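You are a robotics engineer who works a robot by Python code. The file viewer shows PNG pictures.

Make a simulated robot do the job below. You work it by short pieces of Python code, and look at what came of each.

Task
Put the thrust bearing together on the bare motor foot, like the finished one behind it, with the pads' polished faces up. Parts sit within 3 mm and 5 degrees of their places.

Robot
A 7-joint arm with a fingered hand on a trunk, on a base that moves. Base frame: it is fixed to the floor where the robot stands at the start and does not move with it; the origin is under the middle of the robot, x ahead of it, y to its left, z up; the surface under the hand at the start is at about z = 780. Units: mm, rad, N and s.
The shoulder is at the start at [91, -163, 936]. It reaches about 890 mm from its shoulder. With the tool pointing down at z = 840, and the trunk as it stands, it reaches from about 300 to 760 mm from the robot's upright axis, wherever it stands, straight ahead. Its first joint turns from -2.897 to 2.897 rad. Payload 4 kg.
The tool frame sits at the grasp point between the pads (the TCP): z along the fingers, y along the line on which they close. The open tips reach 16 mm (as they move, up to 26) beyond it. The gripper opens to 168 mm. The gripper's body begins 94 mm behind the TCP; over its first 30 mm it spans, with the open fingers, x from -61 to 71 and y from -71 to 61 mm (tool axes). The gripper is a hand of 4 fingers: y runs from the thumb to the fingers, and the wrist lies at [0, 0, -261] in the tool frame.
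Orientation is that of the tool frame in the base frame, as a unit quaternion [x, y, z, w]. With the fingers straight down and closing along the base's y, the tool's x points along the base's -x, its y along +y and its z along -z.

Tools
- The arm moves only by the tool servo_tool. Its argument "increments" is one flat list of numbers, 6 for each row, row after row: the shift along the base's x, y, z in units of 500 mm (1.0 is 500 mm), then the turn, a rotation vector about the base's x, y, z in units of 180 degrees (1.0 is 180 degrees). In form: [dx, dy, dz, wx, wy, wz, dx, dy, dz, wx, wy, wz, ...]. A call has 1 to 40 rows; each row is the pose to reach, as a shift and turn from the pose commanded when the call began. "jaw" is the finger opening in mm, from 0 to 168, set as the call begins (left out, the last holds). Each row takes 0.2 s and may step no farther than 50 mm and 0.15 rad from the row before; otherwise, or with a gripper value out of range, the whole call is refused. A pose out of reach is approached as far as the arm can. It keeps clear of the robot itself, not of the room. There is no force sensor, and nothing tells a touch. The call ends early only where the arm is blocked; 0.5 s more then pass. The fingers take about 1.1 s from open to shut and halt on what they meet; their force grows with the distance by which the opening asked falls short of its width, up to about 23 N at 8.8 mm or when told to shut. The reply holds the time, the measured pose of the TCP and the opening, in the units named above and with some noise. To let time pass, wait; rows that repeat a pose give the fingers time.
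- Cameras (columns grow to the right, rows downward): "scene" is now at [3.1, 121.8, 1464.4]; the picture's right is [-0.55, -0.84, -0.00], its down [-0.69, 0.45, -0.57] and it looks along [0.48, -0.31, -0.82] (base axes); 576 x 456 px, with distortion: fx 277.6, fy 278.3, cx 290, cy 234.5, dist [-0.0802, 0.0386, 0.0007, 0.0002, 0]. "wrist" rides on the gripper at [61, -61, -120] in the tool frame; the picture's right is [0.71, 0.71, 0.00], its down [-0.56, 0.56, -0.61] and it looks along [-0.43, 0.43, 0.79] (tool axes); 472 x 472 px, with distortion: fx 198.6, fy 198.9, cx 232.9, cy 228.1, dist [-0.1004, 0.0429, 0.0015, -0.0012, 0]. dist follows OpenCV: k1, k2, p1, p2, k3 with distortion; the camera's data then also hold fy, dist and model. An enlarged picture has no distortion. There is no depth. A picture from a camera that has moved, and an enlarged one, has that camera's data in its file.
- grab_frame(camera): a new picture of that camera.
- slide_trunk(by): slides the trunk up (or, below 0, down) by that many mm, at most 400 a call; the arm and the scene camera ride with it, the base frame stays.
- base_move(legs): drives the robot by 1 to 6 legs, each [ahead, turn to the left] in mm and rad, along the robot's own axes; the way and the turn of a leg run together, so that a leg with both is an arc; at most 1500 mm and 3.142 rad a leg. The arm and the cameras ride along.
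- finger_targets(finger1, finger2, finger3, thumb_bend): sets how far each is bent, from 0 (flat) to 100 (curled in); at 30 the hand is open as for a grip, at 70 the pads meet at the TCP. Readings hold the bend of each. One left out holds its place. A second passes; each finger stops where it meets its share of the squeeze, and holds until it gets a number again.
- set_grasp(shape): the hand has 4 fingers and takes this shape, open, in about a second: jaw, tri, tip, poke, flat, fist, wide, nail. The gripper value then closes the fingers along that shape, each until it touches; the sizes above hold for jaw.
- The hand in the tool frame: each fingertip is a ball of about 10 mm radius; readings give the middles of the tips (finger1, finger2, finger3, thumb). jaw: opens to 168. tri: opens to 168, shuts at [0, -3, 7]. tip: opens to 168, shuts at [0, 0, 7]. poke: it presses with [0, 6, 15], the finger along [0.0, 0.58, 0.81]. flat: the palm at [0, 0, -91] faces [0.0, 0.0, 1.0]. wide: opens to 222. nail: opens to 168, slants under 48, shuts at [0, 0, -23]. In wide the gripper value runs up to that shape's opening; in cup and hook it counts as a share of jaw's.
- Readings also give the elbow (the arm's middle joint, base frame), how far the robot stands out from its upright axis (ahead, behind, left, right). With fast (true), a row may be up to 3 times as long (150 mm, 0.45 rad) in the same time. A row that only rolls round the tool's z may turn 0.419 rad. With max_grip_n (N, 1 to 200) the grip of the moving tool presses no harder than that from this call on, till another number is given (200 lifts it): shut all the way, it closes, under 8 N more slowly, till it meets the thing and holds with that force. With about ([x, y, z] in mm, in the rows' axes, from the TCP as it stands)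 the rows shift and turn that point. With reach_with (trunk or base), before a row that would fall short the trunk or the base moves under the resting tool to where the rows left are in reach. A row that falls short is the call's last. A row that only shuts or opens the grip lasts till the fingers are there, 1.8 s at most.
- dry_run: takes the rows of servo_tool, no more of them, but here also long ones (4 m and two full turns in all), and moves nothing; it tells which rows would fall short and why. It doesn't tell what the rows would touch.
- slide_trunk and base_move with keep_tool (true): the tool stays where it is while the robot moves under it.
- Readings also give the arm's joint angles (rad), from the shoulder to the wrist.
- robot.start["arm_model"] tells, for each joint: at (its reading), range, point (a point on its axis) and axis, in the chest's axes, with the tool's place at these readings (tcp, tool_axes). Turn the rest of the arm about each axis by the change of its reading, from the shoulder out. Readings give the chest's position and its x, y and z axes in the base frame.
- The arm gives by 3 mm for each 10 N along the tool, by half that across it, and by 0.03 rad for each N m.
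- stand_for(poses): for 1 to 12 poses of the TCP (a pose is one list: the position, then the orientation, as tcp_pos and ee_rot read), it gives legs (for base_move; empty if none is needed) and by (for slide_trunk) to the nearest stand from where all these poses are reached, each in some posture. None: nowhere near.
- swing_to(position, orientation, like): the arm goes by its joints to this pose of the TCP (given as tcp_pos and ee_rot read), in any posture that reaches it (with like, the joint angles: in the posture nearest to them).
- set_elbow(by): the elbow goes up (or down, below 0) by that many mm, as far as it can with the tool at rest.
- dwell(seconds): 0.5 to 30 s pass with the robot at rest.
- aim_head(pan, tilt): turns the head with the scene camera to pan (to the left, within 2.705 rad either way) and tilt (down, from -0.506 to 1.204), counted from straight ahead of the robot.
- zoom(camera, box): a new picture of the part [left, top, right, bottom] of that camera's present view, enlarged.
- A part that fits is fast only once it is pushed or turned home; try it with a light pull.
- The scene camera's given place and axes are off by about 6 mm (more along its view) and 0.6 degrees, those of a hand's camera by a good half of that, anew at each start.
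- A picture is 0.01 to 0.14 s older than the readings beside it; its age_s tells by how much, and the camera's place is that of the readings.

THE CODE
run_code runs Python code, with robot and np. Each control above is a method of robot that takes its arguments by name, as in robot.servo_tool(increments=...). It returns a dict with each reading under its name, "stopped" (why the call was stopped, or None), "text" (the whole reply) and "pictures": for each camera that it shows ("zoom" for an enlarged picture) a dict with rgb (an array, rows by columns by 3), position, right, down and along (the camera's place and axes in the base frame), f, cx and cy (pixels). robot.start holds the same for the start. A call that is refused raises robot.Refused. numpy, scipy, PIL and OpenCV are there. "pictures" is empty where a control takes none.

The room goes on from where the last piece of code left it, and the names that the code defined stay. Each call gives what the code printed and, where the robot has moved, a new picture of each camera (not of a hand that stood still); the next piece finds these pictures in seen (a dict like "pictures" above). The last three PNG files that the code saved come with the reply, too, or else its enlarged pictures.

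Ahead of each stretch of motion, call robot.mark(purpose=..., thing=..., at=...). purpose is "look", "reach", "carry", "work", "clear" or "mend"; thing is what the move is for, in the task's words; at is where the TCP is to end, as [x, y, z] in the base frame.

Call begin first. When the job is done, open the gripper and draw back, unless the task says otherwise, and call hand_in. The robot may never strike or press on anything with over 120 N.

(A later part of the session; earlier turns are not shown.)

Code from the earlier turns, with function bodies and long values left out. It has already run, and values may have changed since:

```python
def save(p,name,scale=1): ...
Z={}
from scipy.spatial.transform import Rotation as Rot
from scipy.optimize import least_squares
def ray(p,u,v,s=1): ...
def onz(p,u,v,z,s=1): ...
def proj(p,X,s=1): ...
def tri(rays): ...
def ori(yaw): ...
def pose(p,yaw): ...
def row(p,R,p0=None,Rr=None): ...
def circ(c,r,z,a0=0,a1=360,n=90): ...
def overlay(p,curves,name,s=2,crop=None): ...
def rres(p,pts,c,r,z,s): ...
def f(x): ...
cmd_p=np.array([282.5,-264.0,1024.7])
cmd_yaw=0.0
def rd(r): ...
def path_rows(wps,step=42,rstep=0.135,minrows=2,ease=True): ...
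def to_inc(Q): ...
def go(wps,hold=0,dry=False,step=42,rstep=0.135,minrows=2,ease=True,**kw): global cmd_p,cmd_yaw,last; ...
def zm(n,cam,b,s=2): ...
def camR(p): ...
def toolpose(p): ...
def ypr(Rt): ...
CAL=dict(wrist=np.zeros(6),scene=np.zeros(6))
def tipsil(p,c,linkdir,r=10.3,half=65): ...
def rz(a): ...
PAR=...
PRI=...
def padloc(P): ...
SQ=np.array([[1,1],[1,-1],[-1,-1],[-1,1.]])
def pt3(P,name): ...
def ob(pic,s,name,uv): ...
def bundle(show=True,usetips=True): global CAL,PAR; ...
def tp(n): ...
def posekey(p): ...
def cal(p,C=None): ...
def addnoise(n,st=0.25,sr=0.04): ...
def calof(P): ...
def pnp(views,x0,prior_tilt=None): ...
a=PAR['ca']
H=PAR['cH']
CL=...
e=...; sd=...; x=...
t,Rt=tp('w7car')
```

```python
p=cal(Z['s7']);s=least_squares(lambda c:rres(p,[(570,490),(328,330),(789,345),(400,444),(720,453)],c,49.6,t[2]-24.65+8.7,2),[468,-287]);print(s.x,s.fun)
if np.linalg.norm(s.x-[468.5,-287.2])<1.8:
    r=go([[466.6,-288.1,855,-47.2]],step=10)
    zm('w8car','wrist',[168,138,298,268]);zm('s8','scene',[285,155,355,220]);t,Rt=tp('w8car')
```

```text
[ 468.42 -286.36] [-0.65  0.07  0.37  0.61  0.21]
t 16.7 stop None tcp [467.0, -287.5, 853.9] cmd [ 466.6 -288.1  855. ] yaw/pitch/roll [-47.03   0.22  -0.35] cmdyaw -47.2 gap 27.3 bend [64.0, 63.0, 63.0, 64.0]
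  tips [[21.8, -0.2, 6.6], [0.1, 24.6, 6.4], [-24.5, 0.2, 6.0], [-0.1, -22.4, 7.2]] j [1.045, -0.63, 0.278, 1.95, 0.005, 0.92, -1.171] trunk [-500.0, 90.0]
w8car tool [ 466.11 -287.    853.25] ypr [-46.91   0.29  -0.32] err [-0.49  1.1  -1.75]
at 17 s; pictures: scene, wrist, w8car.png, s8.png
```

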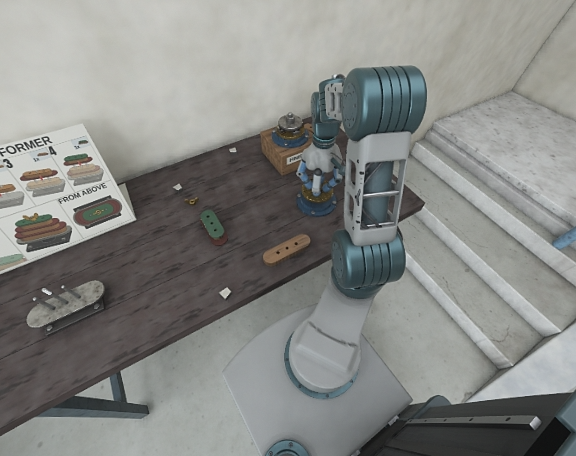

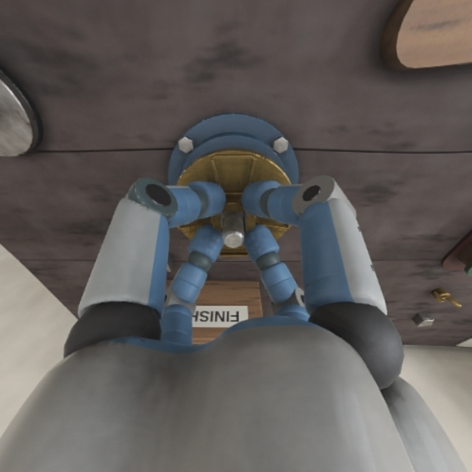

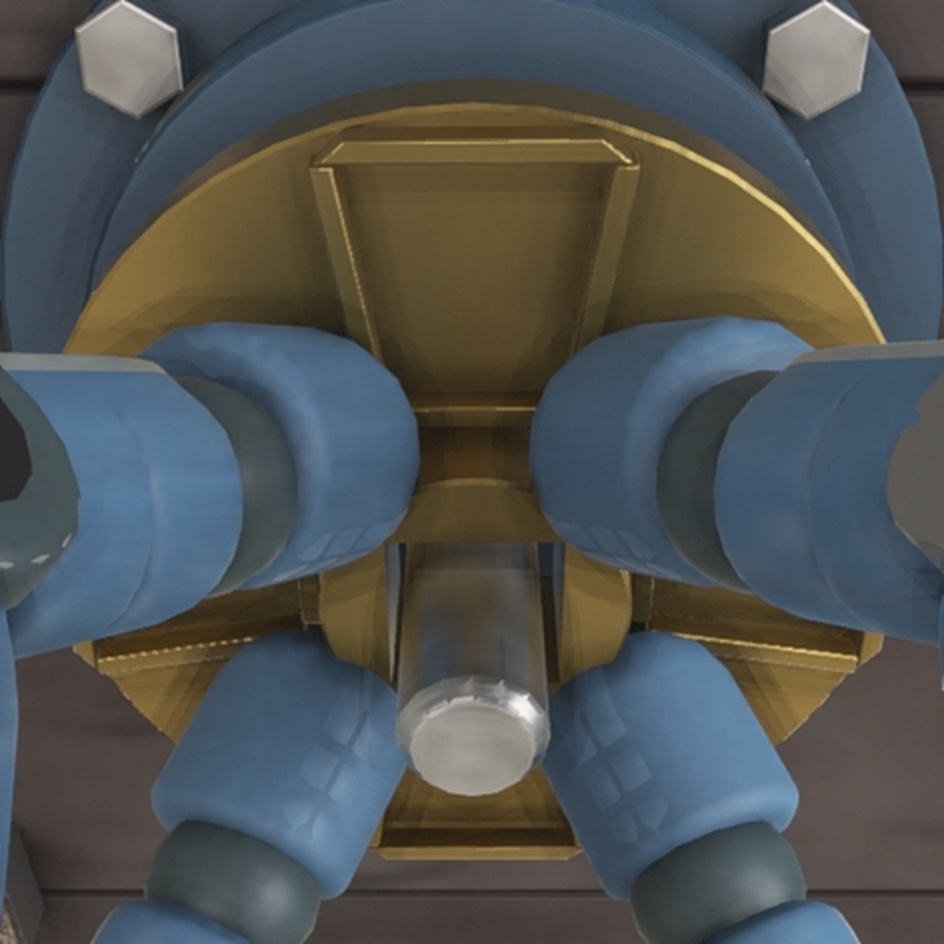

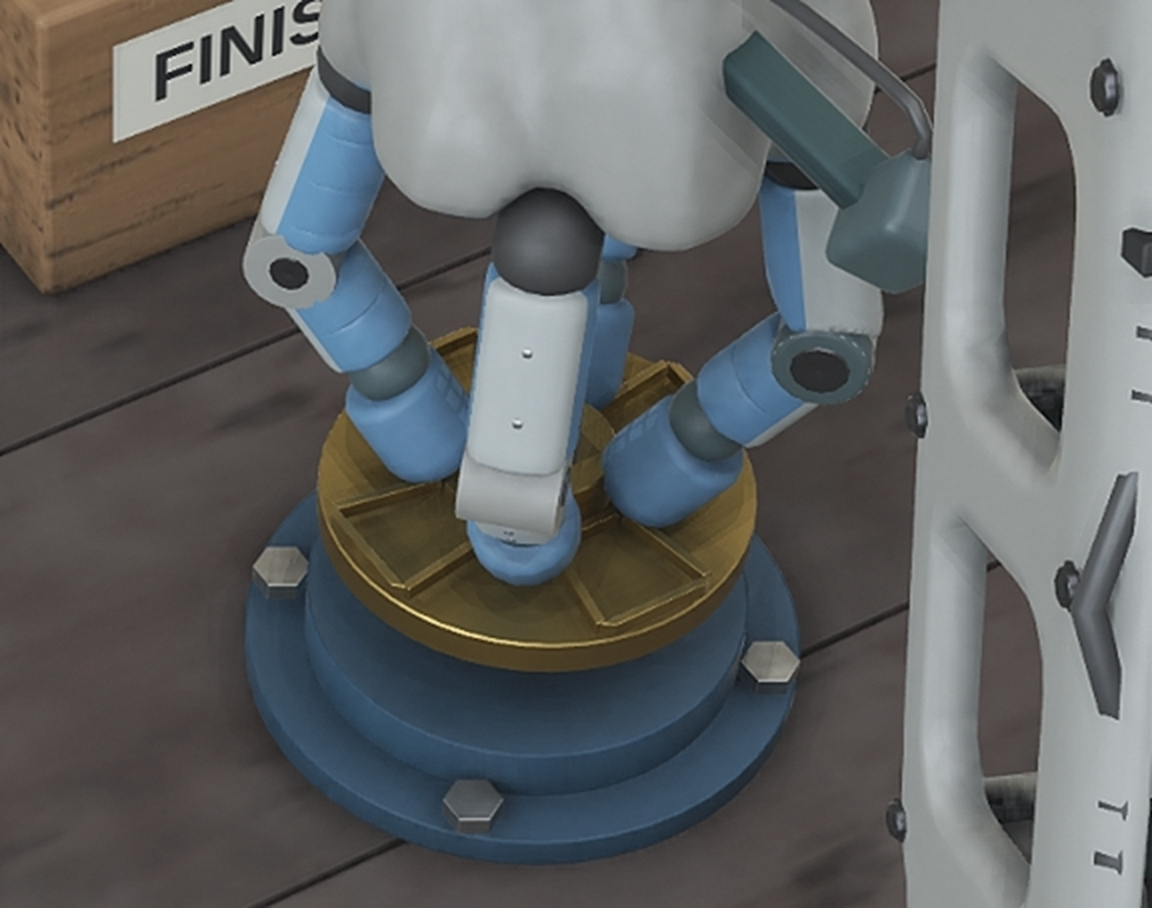

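```python
p=cal(Z['w8car']);off=onz(p,473,752,PAR['zt']+PAR['fP'],2)-(t+[1.55,-0.7,0]);print('post - carrier',off)
for uv in [(130,58),(816,60)]: print(onz(p,*uv,PAR['zt']+PAR['bH'],2))
print(pt3(PAR,('bolt',2)),pt3(PAR,('bolt',3)))
d=np.clip(off[:2],-0.6,0.6)
r=go([[466.6+d[0],-288.1+d[1],827.6,-47.25]],step=6)
zm('w9car','wrist',[168,138,298,268]);zm('s9','scene',[290,172,342,220]);t,Rt=tp('w9car')
```

```text
post - carrier [ 0.54  0.03 18.13]
[ 424.32 -327.4   793.18]
[ 427.59 -244.59  793.18]
[ 425.25 -327.41  793.18] [ 428.26 -243.99  793.18]
t 18.7 stop None tcp [467.1, -287.4, 828.9] cmd [ 467.14 -288.07  827.6 ] yaw/pitch/roll [-47.03   0.06  -0.15] cmdyaw -47.25 gap 27.8 bend [64.0, 63.0, 63.0, 64.0]
  tips [[21.8, -0.2, 6.6], [0.1, 23.8, 6.0], [-24.5, 0.2, 6.0], [-0.1, -22.4, 7.2]] j [1.044, -0.63, 0.33, 1.979, 0.007, 0.834, -1.169] trunk [-500.0, 90.0]
w9car tool [ 466.23 -287.71  828.4 ] ypr [-46.94  -0.01  -0.2 ] err [-0.91  0.36  0.8 ]
at 19 s; pictures: scene, wrist, w9car.png, s9.png
```

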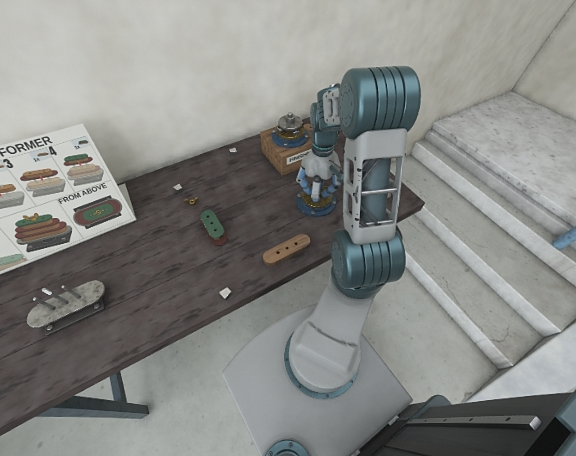

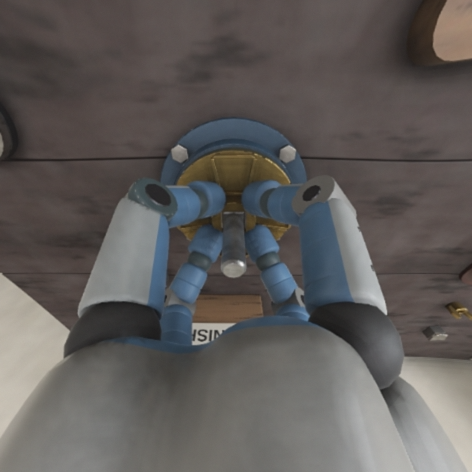

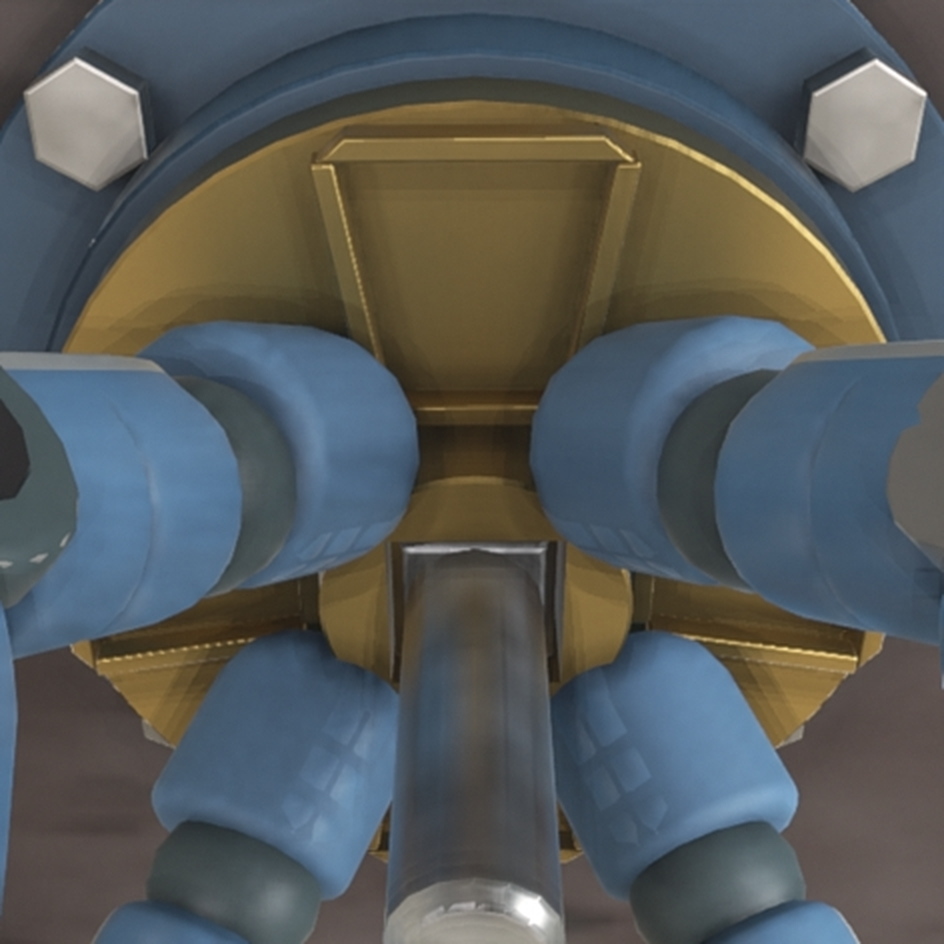

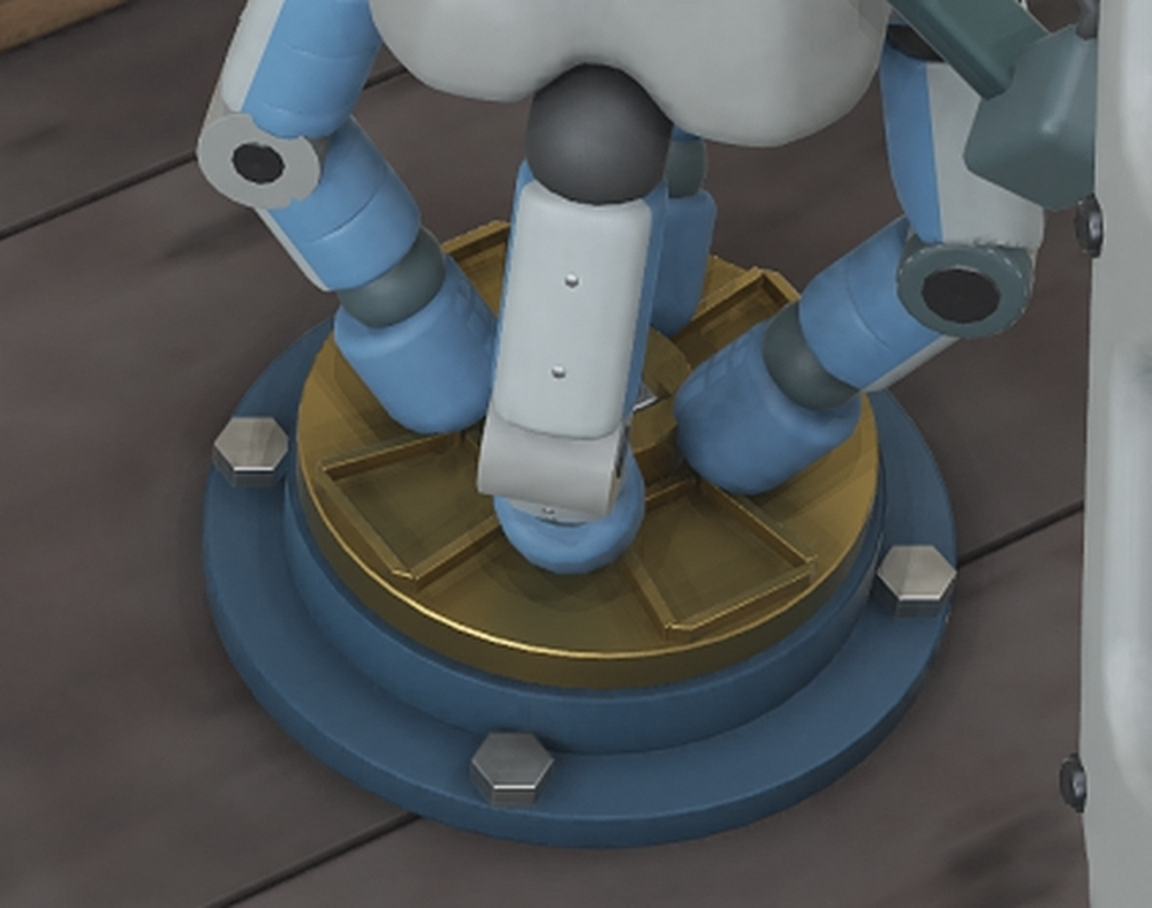

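```python
robot.mark(purpose='clear',thing='brass pad carrier',at=[467,-288,910])
r=go([[467.1,-288.1,828.6,-47.25]],jaw=50,minrows=2)
r=go([[467.1,-288.1,912,-47.25]],step=30)
r=robot.set_grasp(shape='tip');last=r;rd(r)
zm('w10car','wrist',[178,105,288,215]);zm('s10','scene',[290,172,342,220]);t,Rt=tp('w10car')
```

```text
t 20.8 stop None tcp [467.3, -287.2, 829.0] cmd [ 467.1 -288.1  828.6] yaw/pitch/roll [-47.54  -0.05  -0.1 ] cmdyaw -47.25 gap 52.8 bend [57.0, 57.0, 57.0, 57.0]
  tips [[36.4, -0.3, 7.6], [-0.3, 36.3, 6.7], [-36.9, -0.5, 7.4], [0.8, -36.4, 6.1]] j [1.044, -0.628, 0.328, 1.981, 0.003, 0.833, -1.161] trunk [-500.0, 90.0]
t 22.3 stop None tcp [467.2, -288.6, 912.4] cmd [ 467.1 -288.1  912. ] yaw/pitch/roll [-47.39  -0.2   -0.16] cmdyaw -47.25 gap 49.2 bend [58.0, 58.0, 58.0, 58.0]
  tips [[35.3, 0.1, 7.2], [-0.1, 33.7, 6.2], [-35.2, -0.1, 7.2], [-0.5, -34.0, 7.5]] j [1.023, -0.599, 0.176, 1.869, 0.009, 1.096, -1.175] trunk [-500.0, 90.0]
t 23.2 stop None tcp [467.3, -288.6, 911.9] cmd [ 467.1 -288.1  912. ] yaw/pitch/roll [-47.39  -0.09  -0.21] cmdyaw -47.25 gap 167.8 bend [8.0, 31.0, 8.0, 30.0]
  tips [[119.5, -0.2, -9.8], [-0.2, 92.0, 7.7], [-120.0, -0.1, -8.4], [-0.4, -91.5, 8.6]] j [1.023, -0.599, 0.176, 1.868, 0.007, 1.096, -1.175] trunk [-500.0, 90.0]
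w10car tool [ 466.   -288.14  910.23] ypr [-47.4    0.01  -0.24] err [-1.1  -0.04 -1.77]
at 23 s; pictures: scene, wrist, w10car.png, s10.png
```

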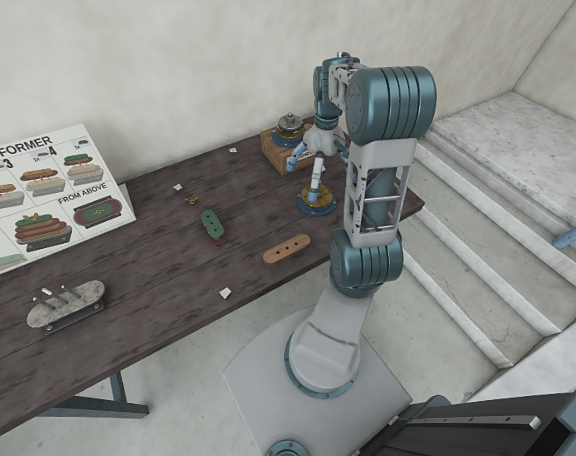

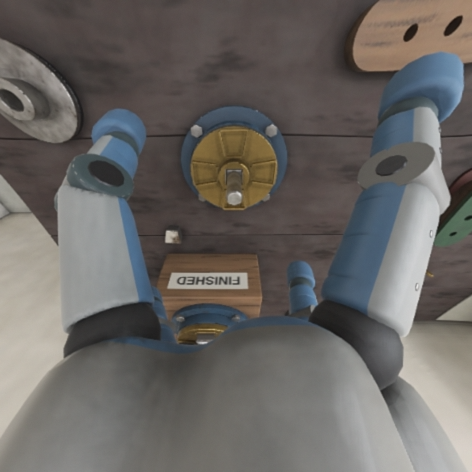

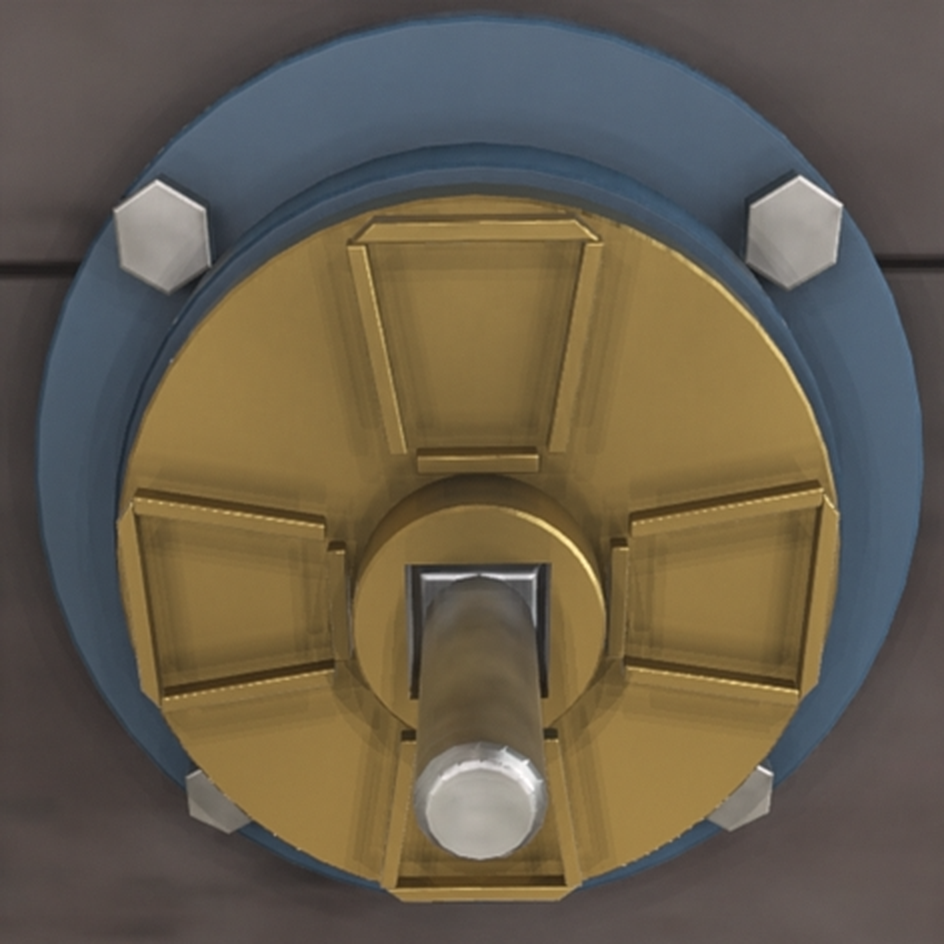

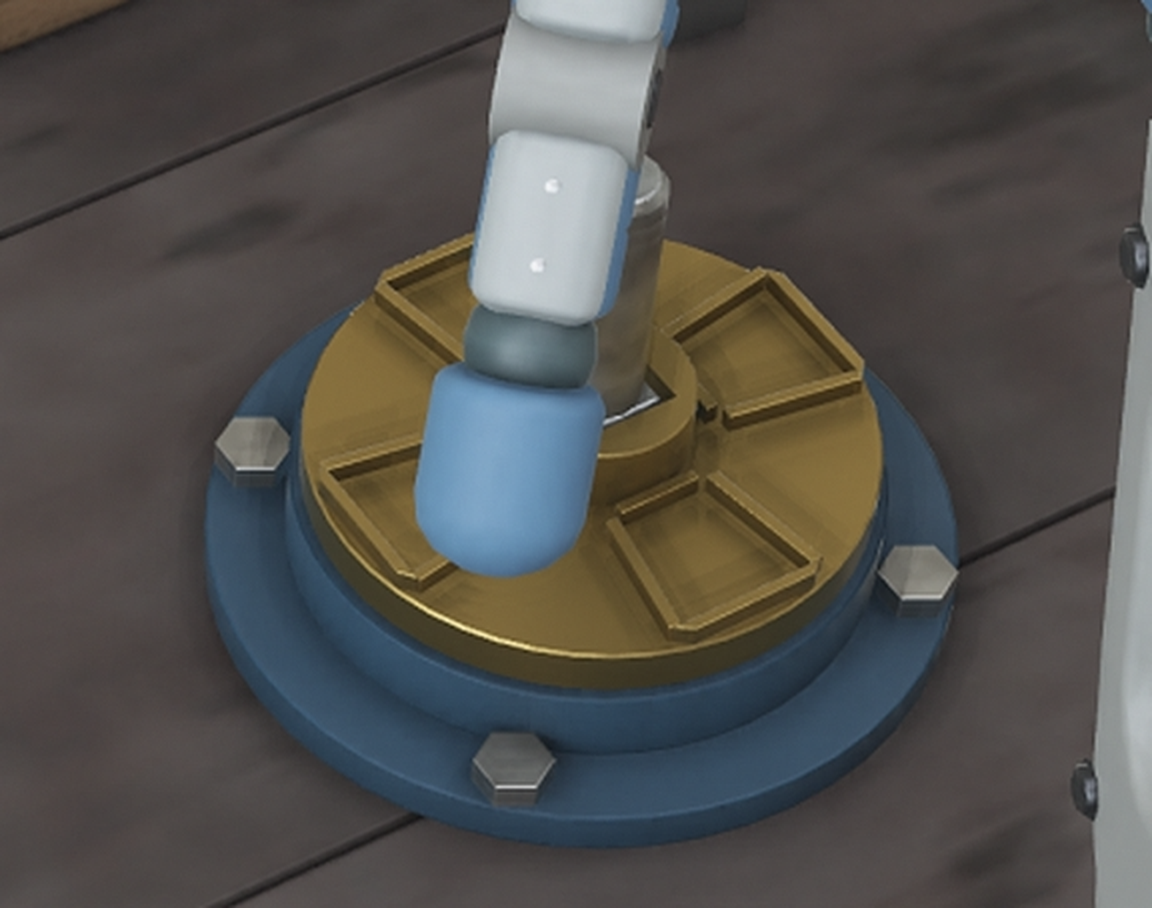

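```python
zm('w10pad1','wrist',[140,215,220,295]);zm('w10run','wrist',[0,35,115,150]);zm('w10box','wrist',[145,225,285,365])
```

```text
at 23 s; pictures: w10pad1.png, w10run.png, w10box.png
```

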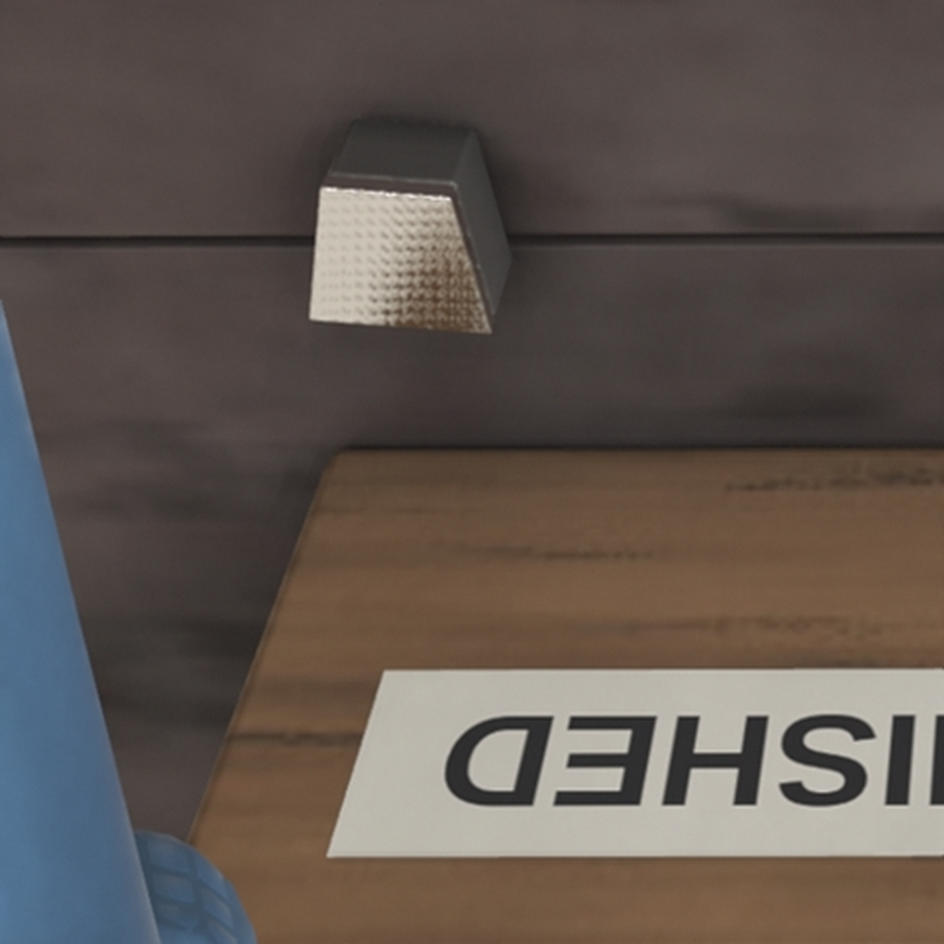

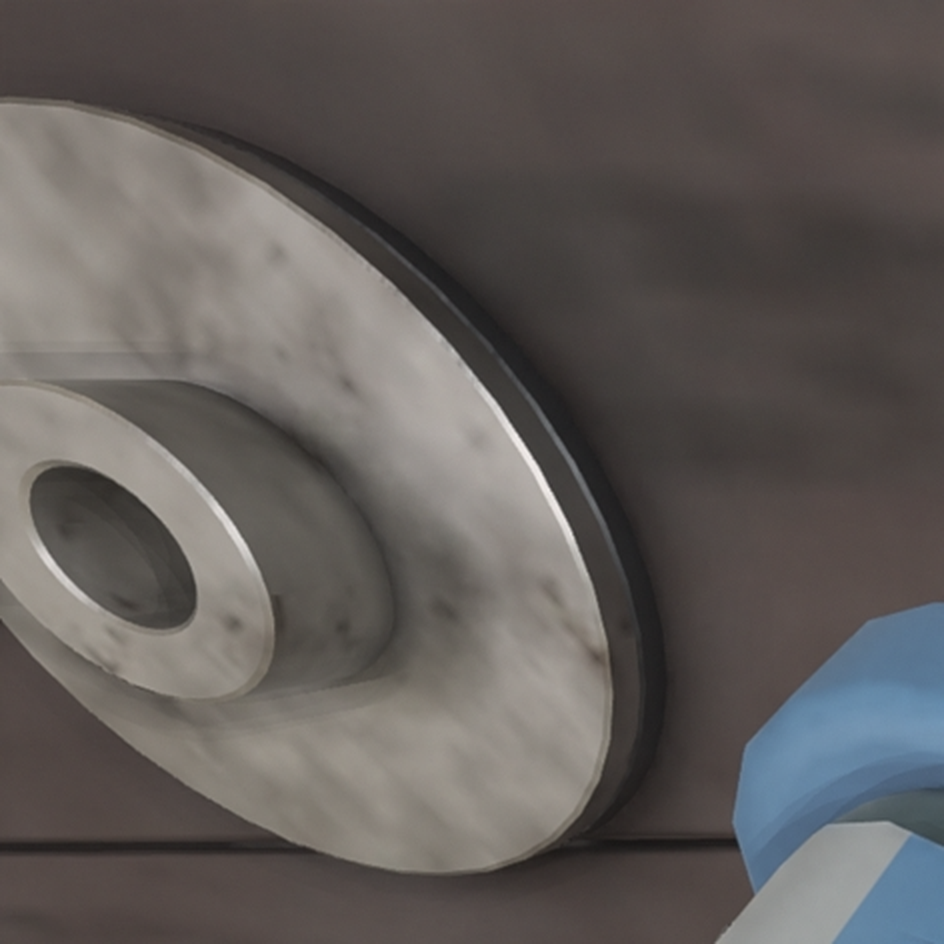

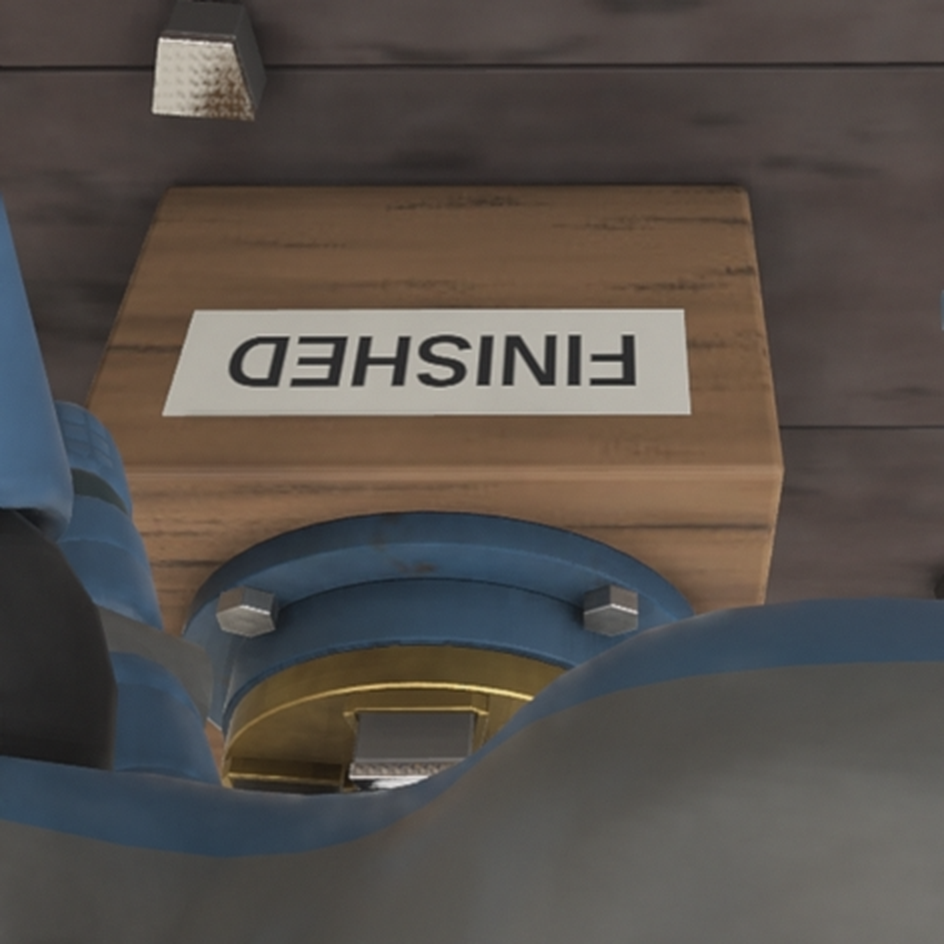

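```python
PAR.update(kx=468.3,ky=-287.3,kpsi=-2,ro=45,po=13.1,hr=11.6)
_pt3=pt3
def pt3(P,name):
    k=name[0]
    if k=='khole': return np.r_[np.array([P['kx'],P['ky']])+rz(P['kpsi'])@SQ[name[1]]*P['ca'],P['zt']+P['fH']+P['cH']]
    if k=='kp': return np.r_[np.array([P['kx'],P['ky']])+rz(P['kpsi']+90*name[1])@np.array([P['ro'],name[2]*P['po']]),P['zt']+P['fH']+P['hr']]
    if k=='cp': return np.r_[np.array([P['cx'],P['cy']])+rz(P['cpsi']+90*name[1])@np.array([P['ro'],name[2]*P['po']]),P['zt']+P['hr']]
    return _pt3(P,name)
for j,uv in enumerate([(548,698),(411,699),(404,565),(551,564)]): ob('w10car',2,('khole',j),uv)
for k,sg,uv in [(2,1,(365,243)),(2,-1,(586,241)),(3,1,(164,697)),(1,-1,(798,692)),(0,-1,(395,888)),(0,1,(567,886))]: ob('w10car',2,('kp',k,sg),uv)
for k,sg,uv in [(2,1,(352,18)),(2,-1,(582,17)),(0,-1,(392,580)),(0,1,(551,579)),(3,1,(162,423)),(1,-1,(779,420))]: ob('w3car',2,('cp',k,sg),uv)
for k,sg,uv in [(2,1,(375,98)),(2,-1,(580,97))]: ob('w2car',2,('cp',k,sg),uv)
ob('w10car',2,('post',),(481,815));ob('w10car',2,('bolt',2),(162,235));ob('w10car',2,('bolt',3),(795,232))
ob('w8car',2,('post',),(473,752));ob('w8car',2,('bolt',2),(130,58));ob('w8car',2,('bolt',3),(816,60))
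ob('w9car',2,('bolt',2),(86,124));ob('w9car',2,('bolt',3),(866,125))
for j,uv in enumerate([(491,333),(309,320),(321,186),(450,197)]): ob('w10pad1',2,('pad',1,j),uv)
ob('w10run',2,('run',),(110,548))
for n in ['w8car','w9car','w10car']: addnoise(n)
for k in PRI:
    if k[0]=='n': PRI[k]=(0,0.45 if int(k[-1])<3 else 0.06)
PRI['fH']=(21.3,0.6)
def showpar(): print('; '.join('%s %.2f'%(k,v) for k,v in PAR.items() if k[0]!='n'))
import io,contextlib
def bq():
    b=io.StringIO()
    with contextlib.redirect_stdout(b): bundle()
    L=b.getvalue().split('\n');print('; '.join(a for a in L[0].split('; ') if a[0]!='n'));print('\n'.join(L[1:]))
bq()
p=cal(Z['w10box']);print('box foot',onz(p,166,187,PAR['zt'],2),onz(p,747,187,PAR['zt'],2));B=onz(p,747,187,PAR['zt'],2);print(tri([ray(p,782,468,2),(B,np.array([0,0,1.]))]))
```

```text
zt 780.90±1.56; pa 8.35±0.11; pb 12.33±0.12; pL 23.72±0.20; pH 15.26±0.36; ca 9.43±0.05; cH 21.07±0.36; fH 21.37±0.39; fP 90.91±0.42; fa 8.73±0.09; bR 59.05±0.16; bH 12.07±0.42; rH 30.57±0.93; tr 43.58±0.26; tz 3.86±1.52; tR 12.58±0.27; cx 683.28±0.45; cy -84.65±0.21; cpsi 23.38±0.14; fx 467.43±0.49; fy -287.60±0.32; fpsi -2.15±0.12; rx 385.11±0.73; ry -494.62±0.66; p1x 572.79±0.68; p1y -387.43±0.59; p1f -8.43±0.50; p2x 839.05±0.91; p2y -163.51±0.53; p2f -104.33±1.17; p3x 764.08±0.74; p3y 81.05±0.40; p3f 11.14±0.68; p4x 328.10±0.61; p4y 105.39±0.63; p4f 103.76±0.56; w0 -0.64±0.36; w1 -2.90±0.98; w2 1.00±1.28; w3 -0.15±0.06; w4 -0.03±0.07; w5 0.19±0.08; s0 2.30±1.73; s1 0.69±1.86; s2 -8.32±1.67; s3 -0.02±0.11; s4 0.05±0.11; s5 -0.41±0.07; kx 467.81±0.50; ky -287.75±0.35; kpsi -1.90±0.15; ro 45.33±0.18; po 13.20±0.08; hr 11.78±0.43
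('foot2', ('bolt', 0), array([0.47, 0.16]))
('foot2', ('sq', 0), array([-0.01, -0.84]))

box foot [ 623.23 -412.35  780.9 ] [ 630.03 -254.32  780.9 ]
(array([ 630.05, -254.5 ,  866.7 ]), [0.18, 0.18])
at 23 s; pictures: none, as the robot has not moved
```

```python
W=[[420,-130,900,-60],[330,92,856,-76.2],[328.1,105.4,835,-76.2]]
go(W,dry=True)
robot.mark(purpose='reach',thing='pad (near left)',at=[328,105,799])
r=go(W,jaw=36)
zm('w11pad','wrist',[183,150,283,250]);t,Rt=tp('w11pad')
```

```text
13 every row is in reach
fingertips at the last pose, as now bent (base frame): [[300.0, 222.0, 844.0], [418.0, 128.0, 826.0], [357.0, -11.0, 843.0], [240.0, 84.0, 826.0]]
t 26.3 stop None tcp [327.5, 107.4, 832.8] cmd [328.1 105.4 835. ] yaw/pitch/roll [-76.19  -0.18   0.14] cmdyaw -76.2 gap 36.0 bend [5.0, 61.0, 5.0, 61.0]
  tips [[124.3, 0.0, -12.4], [0.3, 28.3, 7.1], [-123.7, -0.4, -12.4], [0.1, -27.2, 5.7]] j [0.588, -1.587, -0.063, 2.471, 0.003, 0.735, 0.754] trunk [-500.0, 90.0]
w11pad tool [325.87 107.76 832.68] ypr [-76.25  -0.09  -0.01] err [-2.23  2.36 -2.32]
at 26 s; pictures: scene, wrist, w11pad.png
```

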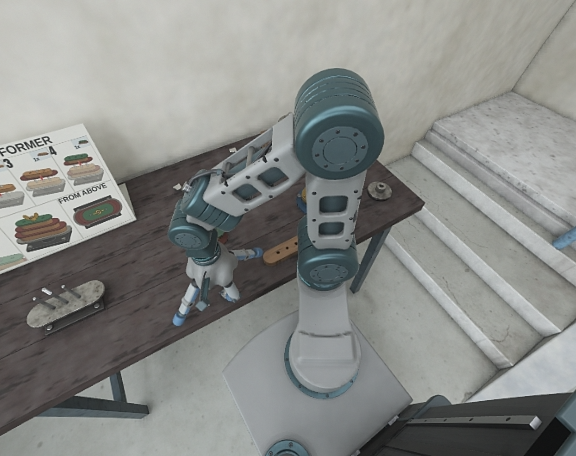

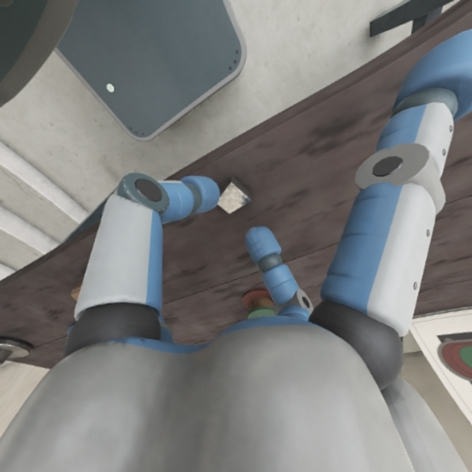

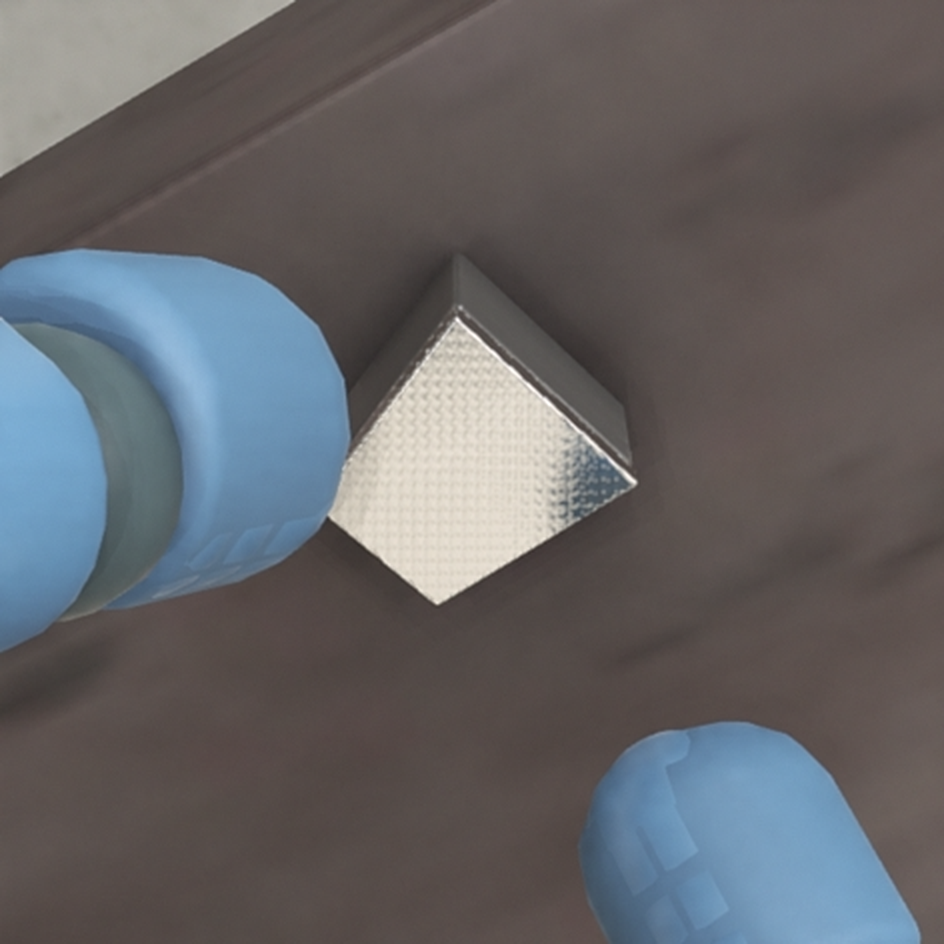

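```python
for j,uv in [(0,(459,317)),(1,(637,484)),(2,(437,605))]: ob('w11pad',2,('pad',4,j),uv)
ob('w11pad',2,('padb',4,0),(458,251));addnoise('w11pad',0.45,0.06);bq()
zm('w11plat','wrist',[0,0,260,260])
p=cal(Z['w11pad']);c=np.array([PAR['p4x'],PAR['p4y']]);print(c-t[:2], p['position']-Z['w11pad']['position'])
```

```text
zt 780.78±1.53; pa 8.35±0.11; pb 12.31±0.10; pL 23.78±0.17; pH 15.10±0.31; ca 9.44±0.05; cH 21.02±0.36; fH 21.40±0.39; fP 91.02±0.42; fa 8.73±0.09; bR 59.11±0.16; bH 12.13±0.42; rH 30.83±0.92; tr 43.67±0.25; tz 4.01±1.50; tR 12.61±0.27; cx 683.20±0.44; cy -84.60±0.21; cpsi 23.43±0.13; fx 467.36±0.49; fy -287.77±0.31; fpsi -2.10±0.11; rx 385.10±0.70; ry -494.96±0.64; p1x 573.08±0.67; p1y -387.75±0.55; p1f -8.40±0.49; p2x 839.34±0.89; p2y -163.40±0.50; p2f -104.18±1.17; p3x 763.91±0.68; p3y 81.32±0.39; p3f 11.22±0.68; p4x 327.53±0.53; p4y 105.24±0.49; p4f 103.69±0.35; w0 -0.67±0.35; w1 -2.86±0.97; w2 0.80±1.26; w3 -0.14±0.06; w4 -0.02±0.07; w5 0.15±0.07; s0 2.95±1.54; s1 1.27±1.85; s2 -8.69±1.60; s3 0.01±0.11; s4 0.03±0.10; s5 -0.46±0.06; kx 467.78±0.50; ky -287.92±0.34; kpsi -1.86±0.15; ro 45.40±0.17; po 13.22±0.08; hr 11.72±0.43
('foot2', ('sq', 0), array([-0.05, -0.82]))

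[ 1.66 -2.52] [-1.16  0.23 -1.94]
at 26 s; pictures: w11plat.png
```

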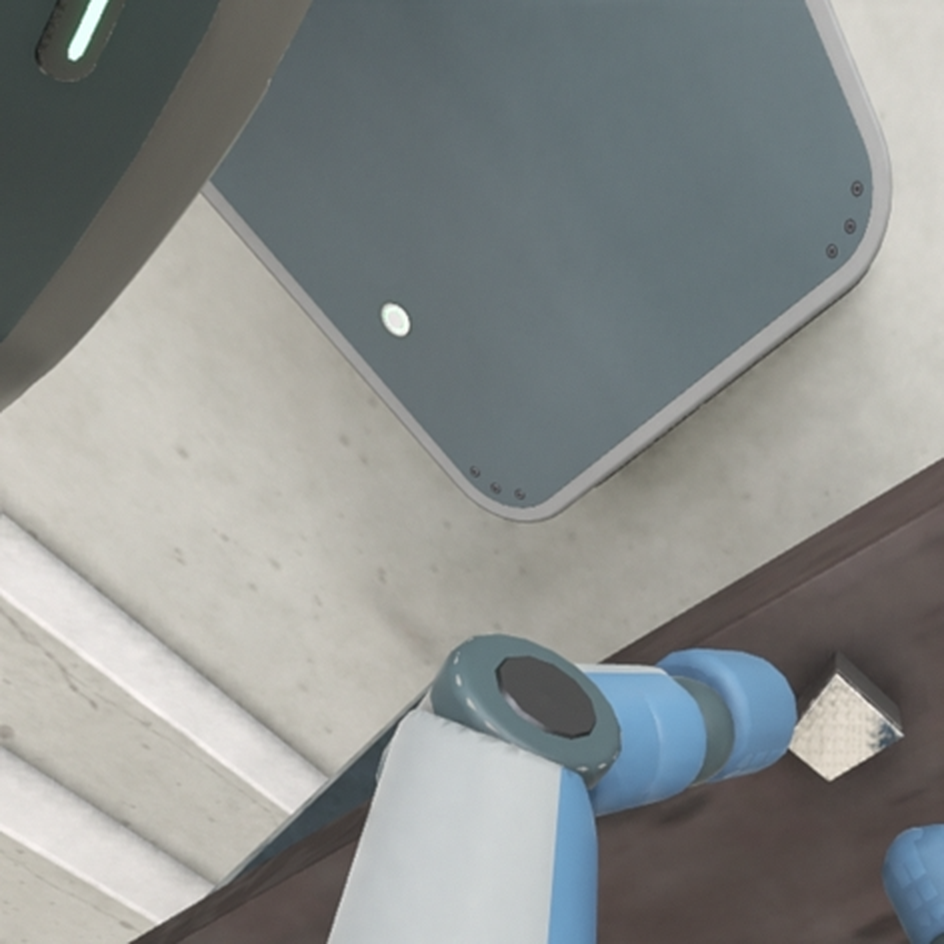

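```python
def tcp_true(n):
    t,Rt=toolpose(Z[n]);return t+camR(Z[n])@CAL.get(posekey(Z[n]),np.zeros(6))[:3]
tt=tcp_true('w11pad');print(tt)
p=cal(Z['w11plat'])
for uv in [(310,5),(200,190),(0,410),(235,5),(0,340)]:
    print(uv,[onz(p,*uv,z,2).round(0).tolist() for z in (700,750,800,850)])
p=cal(Z['sbase']);print([onz(p,u,v,856,1.6).round(0).tolist() for u,v in [(119,435),(200,335),(300,258),(400,210),(490,195)]])
p=cal(Z['w11pad']);print('table edge',onz(p,0,178,750,2),onz(p,295,0,750,2),onz(p,500,0,780,2),onz(p,50,250,780,2))
d=np.array([PAR['p4x'],PAR['p4y'],799.6])-tt
r=go([list(cmd_p+d*[1,1,0.5])+[-76.3],list(cmd_p+d)+[-76.3]],step=12)
zm('w12pad','wrist',[183,180,283,280]);t,Rt=tp('w12pad')
```

```text
[326.56 107.65 833.14]
(310, 5) [[138.0, 73.0, 700.0], [161.0, 89.0, 750.0], [183.0, 105.0, 800.0], [206.0, 121.0, 850.0]]
(200, 190) [[142.0, 17.0, 700.0], [164.0, 44.0, 750.0], [186.0, 71.0, 800.0], [207.0, 98.0, 850.0]]
(0, 410) [[137.0, -88.0, 700.0], [160.0, -40.0, 750.0], [183.0, 8.0, 800.0], [205.0, 56.0, 850.0]]
(235, 5) [[129.0, 57.0, 700.0], [153.0, 76.0, 750.0], [177.0, 95.0, 800.0], [202.0, 115.0, 850.0]]
(0, 340) [[129.0, -67.0, 700.0], [153.0, -23.0, 750.0], [178.0, 21.0, 800.0], [202.0, 65.0, 850.0]]
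[[144.0, 188.0, 856.0], [170.0, 119.0, 856.0], [178.0, 37.0, 856.0], [169.0, -40.0, 856.0], [143.0, -101.0, 856.0]]
table edge [289.91  67.38 750.  ] [291.26 106.65 750.  ] [294.83 129.31 780.  ] [292.21  79.6  780.  ]
t 27.6 stop None tcp [330.2, 102.0, 801.1] cmd [329.07 103.   801.46] yaw/pitch/roll [-76.03   0.07   0.09] cmdyaw -76.3 gap 36.1 bend [5.0, 61.0, 5.0, 61.0]
  tips [[124.3, 0.0, -12.4], [0.3, 28.3, 7.1], [-123.7, -0.4, -12.4], [0.1, -27.2, 5.7]] j [0.586, -1.566, 0.026, 2.513, 0.002, 0.602, 0.737] trunk [-500.0, 90.0]
w12pad tool [328.09 103.74 799.93] ypr [-76.18   0.02  -0.05] err [-0.98  0.75 -1.53]
at 28 s; pictures: scene, wrist, w12pad.png
```

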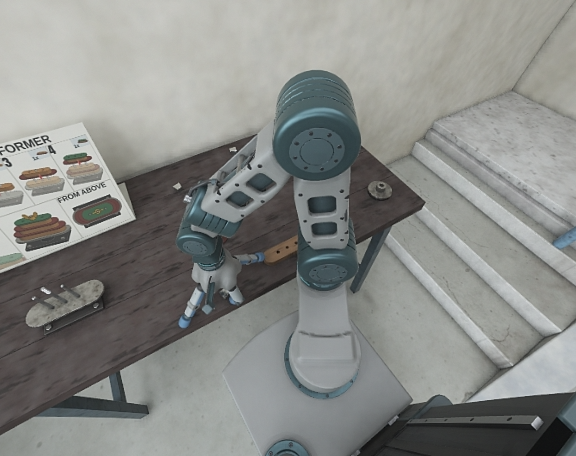

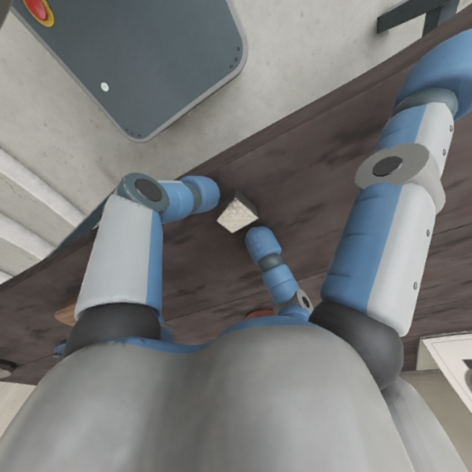

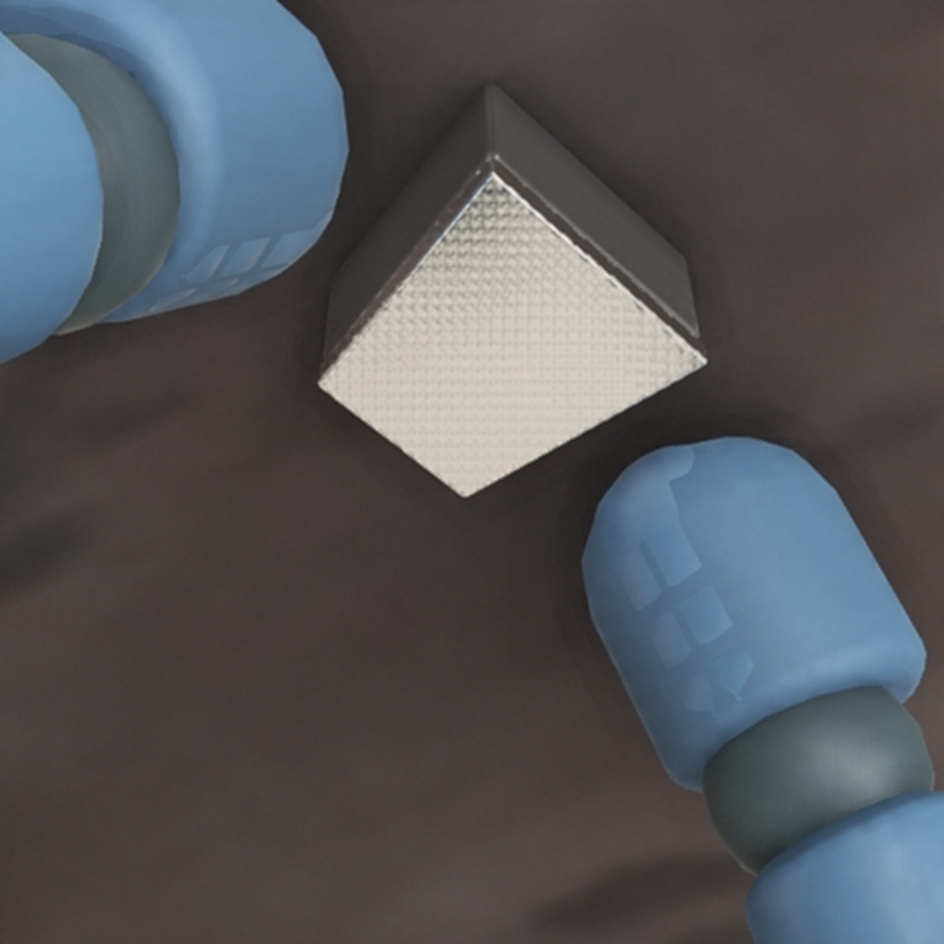

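```python
def padL(js):
    L=padloc(PAR);return [tuple(L[j%4])+((PAR['pH'] if j<4 else 0),) for j in js]
def padfit(n,d,x0,tilt=None,s=2):
    x,e,sd=pnp([(n,s,padL(list(d)),list(d.values()))],x0,tilt);tt=tcp_true(n);t,Rt=toolpose(Z[n])
    print('pad',x,'maxres',round(e,2),'sd',sd,'\n rel world',x[:3]-tt,'rel tool',Rt.T@(x[:3]-tt));return x
d12={0:(493,175),1:(707,361),2:(465,498),3:(318,383),4:(491,83),5:(686,259),7:(331,283)}
x=padfit('w12pad',d12,[328,105,781,104,0,0])
for j,uv in d12.items(): ob('w12pad',2,('pad' if j<4 else 'padb',4,j%4),uv)
addnoise('w12pad',0.45,0.06);bq();print(np.array([PAR['p4x'],PAR['p4y'],PAR['zt']])-tcp_true('w12pad'))
```

```text
pad [327.27 105.63 779.78 103.7   -0.12   0.58] maxres 1.29 sd [0.34 0.21 0.56 0.31 0.48 0.49] 
 rel world [ -0.82   1.88 -20.15] rel tool [ 2.02 -0.33 20.15]
zt 780.55±1.52; pa 8.38±0.09; pb 12.24±0.08; pL 23.76±0.13; pH 15.22±0.22; ca 9.46±0.05; cH 21.11±0.34; fH 21.43±0.39; fP 91.16±0.42; fa 8.74±0.09; bR 59.18±0.15; bH 12.19±0.42; rH 31.02±0.91; tr 43.70±0.25; tz 4.09±1.49; tR 12.62±0.27; cx 683.21±0.43; cy -84.59±0.21; cpsi 23.42±0.13; fx 467.33±0.49; fy -287.84±0.31; fpsi -2.11±0.11; rx 384.94±0.70; ry -495.11±0.63; p1x 573.07±0.65; p1y -387.90±0.52; p1f -8.40±0.50; p2x 839.43±0.87; p2y -163.46±0.49; p2f -104.23±1.17; p3x 763.91±0.66; p3y 81.39±0.38; p3f 11.22±0.68; p4x 327.38±0.49; p4y 105.45±0.44; p4f 103.76±0.25; w0 -0.72±0.35; w1 -2.85±0.97; w2 0.67±1.26; w3 -0.14±0.06; w4 -0.01±0.07; w5 0.16±0.07; s0 2.66±1.48; s1 1.57±1.83; s2 -9.03±1.57; s3 0.01±0.11; s4 0.05±0.09; s5 -0.46±0.05; kx 467.74±0.50; ky -287.99±0.33; kpsi -1.87±0.15; ro 45.46±0.16; po 13.24±0.08; hr 11.78±0.41
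('pad1', ('padb', 1, 3), array([-0.5 ,  0.12]))
('foot2', ('sq', 0), array([-0.08, -0.81]))
('foot2', ('sq', 2), array([-0.47,  0.02]))

[ -0.95   1.97 -19.73]
at 28 s; pictures: none, as the robot has not moved
```

```python
r=go([list(cmd_p+[-0.7,1.6,-0.8])+[-76.3]],minrows=1)
r=go([list(cmd_p)+[cmd_yaw]],minrows=1,jaw=0,max_grip_n=12)
robot.mark(purpose='carry',thing='pad (near left)',at=[435,-287,829])
r=go([list(cmd_p+[0,0,30])+[cmd_yaw]],step=12)
zm('w13pad','wrist',[183,170,283,270]);t,Rt=tp('w13pad')
```

```text
t 28.1 stop None tcp [328.7, 104.8, 800.4] cmd [328.37 104.6  800.66] yaw/pitch/roll [-76.03   0.07   0.09] cmdyaw -76.3 gap 36.1 bend [5.0, 61.0, 5.0, 61.0]
  tips [[124.3, 0.0, -12.4], [0.3, 28.3, 7.1], [-123.7, -0.4, -12.4], [0.1, -27.2, 5.7]] j [0.583, -1.569, 0.026, 2.513, 0.002, 0.6, 0.742] trunk [-497.0, 93.0]
t 29.7 stop None tcp [328.7, 105.1, 799.9] cmd [328.37 104.6  800.66] yaw/pitch/roll [-76.03   0.07   0.09] cmdyaw -76.3 gap 17.3 bend [13.0, 67.0, 13.0, 65.0]
  tips [[113.1, -0.1, -3.3], [0.4, 17.0, 5.6], [-113.6, -0.1, -3.5], [0.4, -17.5, 6.7]] j [0.581, -1.567, 0.03, 2.512, 0.002, 0.599, 0.744] trunk [-497.0, 93.0]
t 31.2 stop None tcp [329.8, 105.9, 831.4] cmd [328.37 104.6  830.66] yaw/pitch/roll [-76.03   0.07   0.09] cmdyaw -76.3 gap 17.3 bend [24.0, 67.0, 24.0, 65.0]
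  tips [[101.2, 0.0, 4.2], [0.4, 17.0, 5.6], [-100.8, 0.2, 4.2], [0.4, -17.5, 6.7]] j [0.586, -1.574, -0.073, 2.478, 0.003, 0.735, 0.745] trunk [-497.0, 93.0]
w13pad tool [327.72 106.48 829.94] ypr [-76.12  -0.06   0.17] err [-0.64  1.88 -0.72]
at 31 s; pictures: scene, wrist, w13pad.png
```

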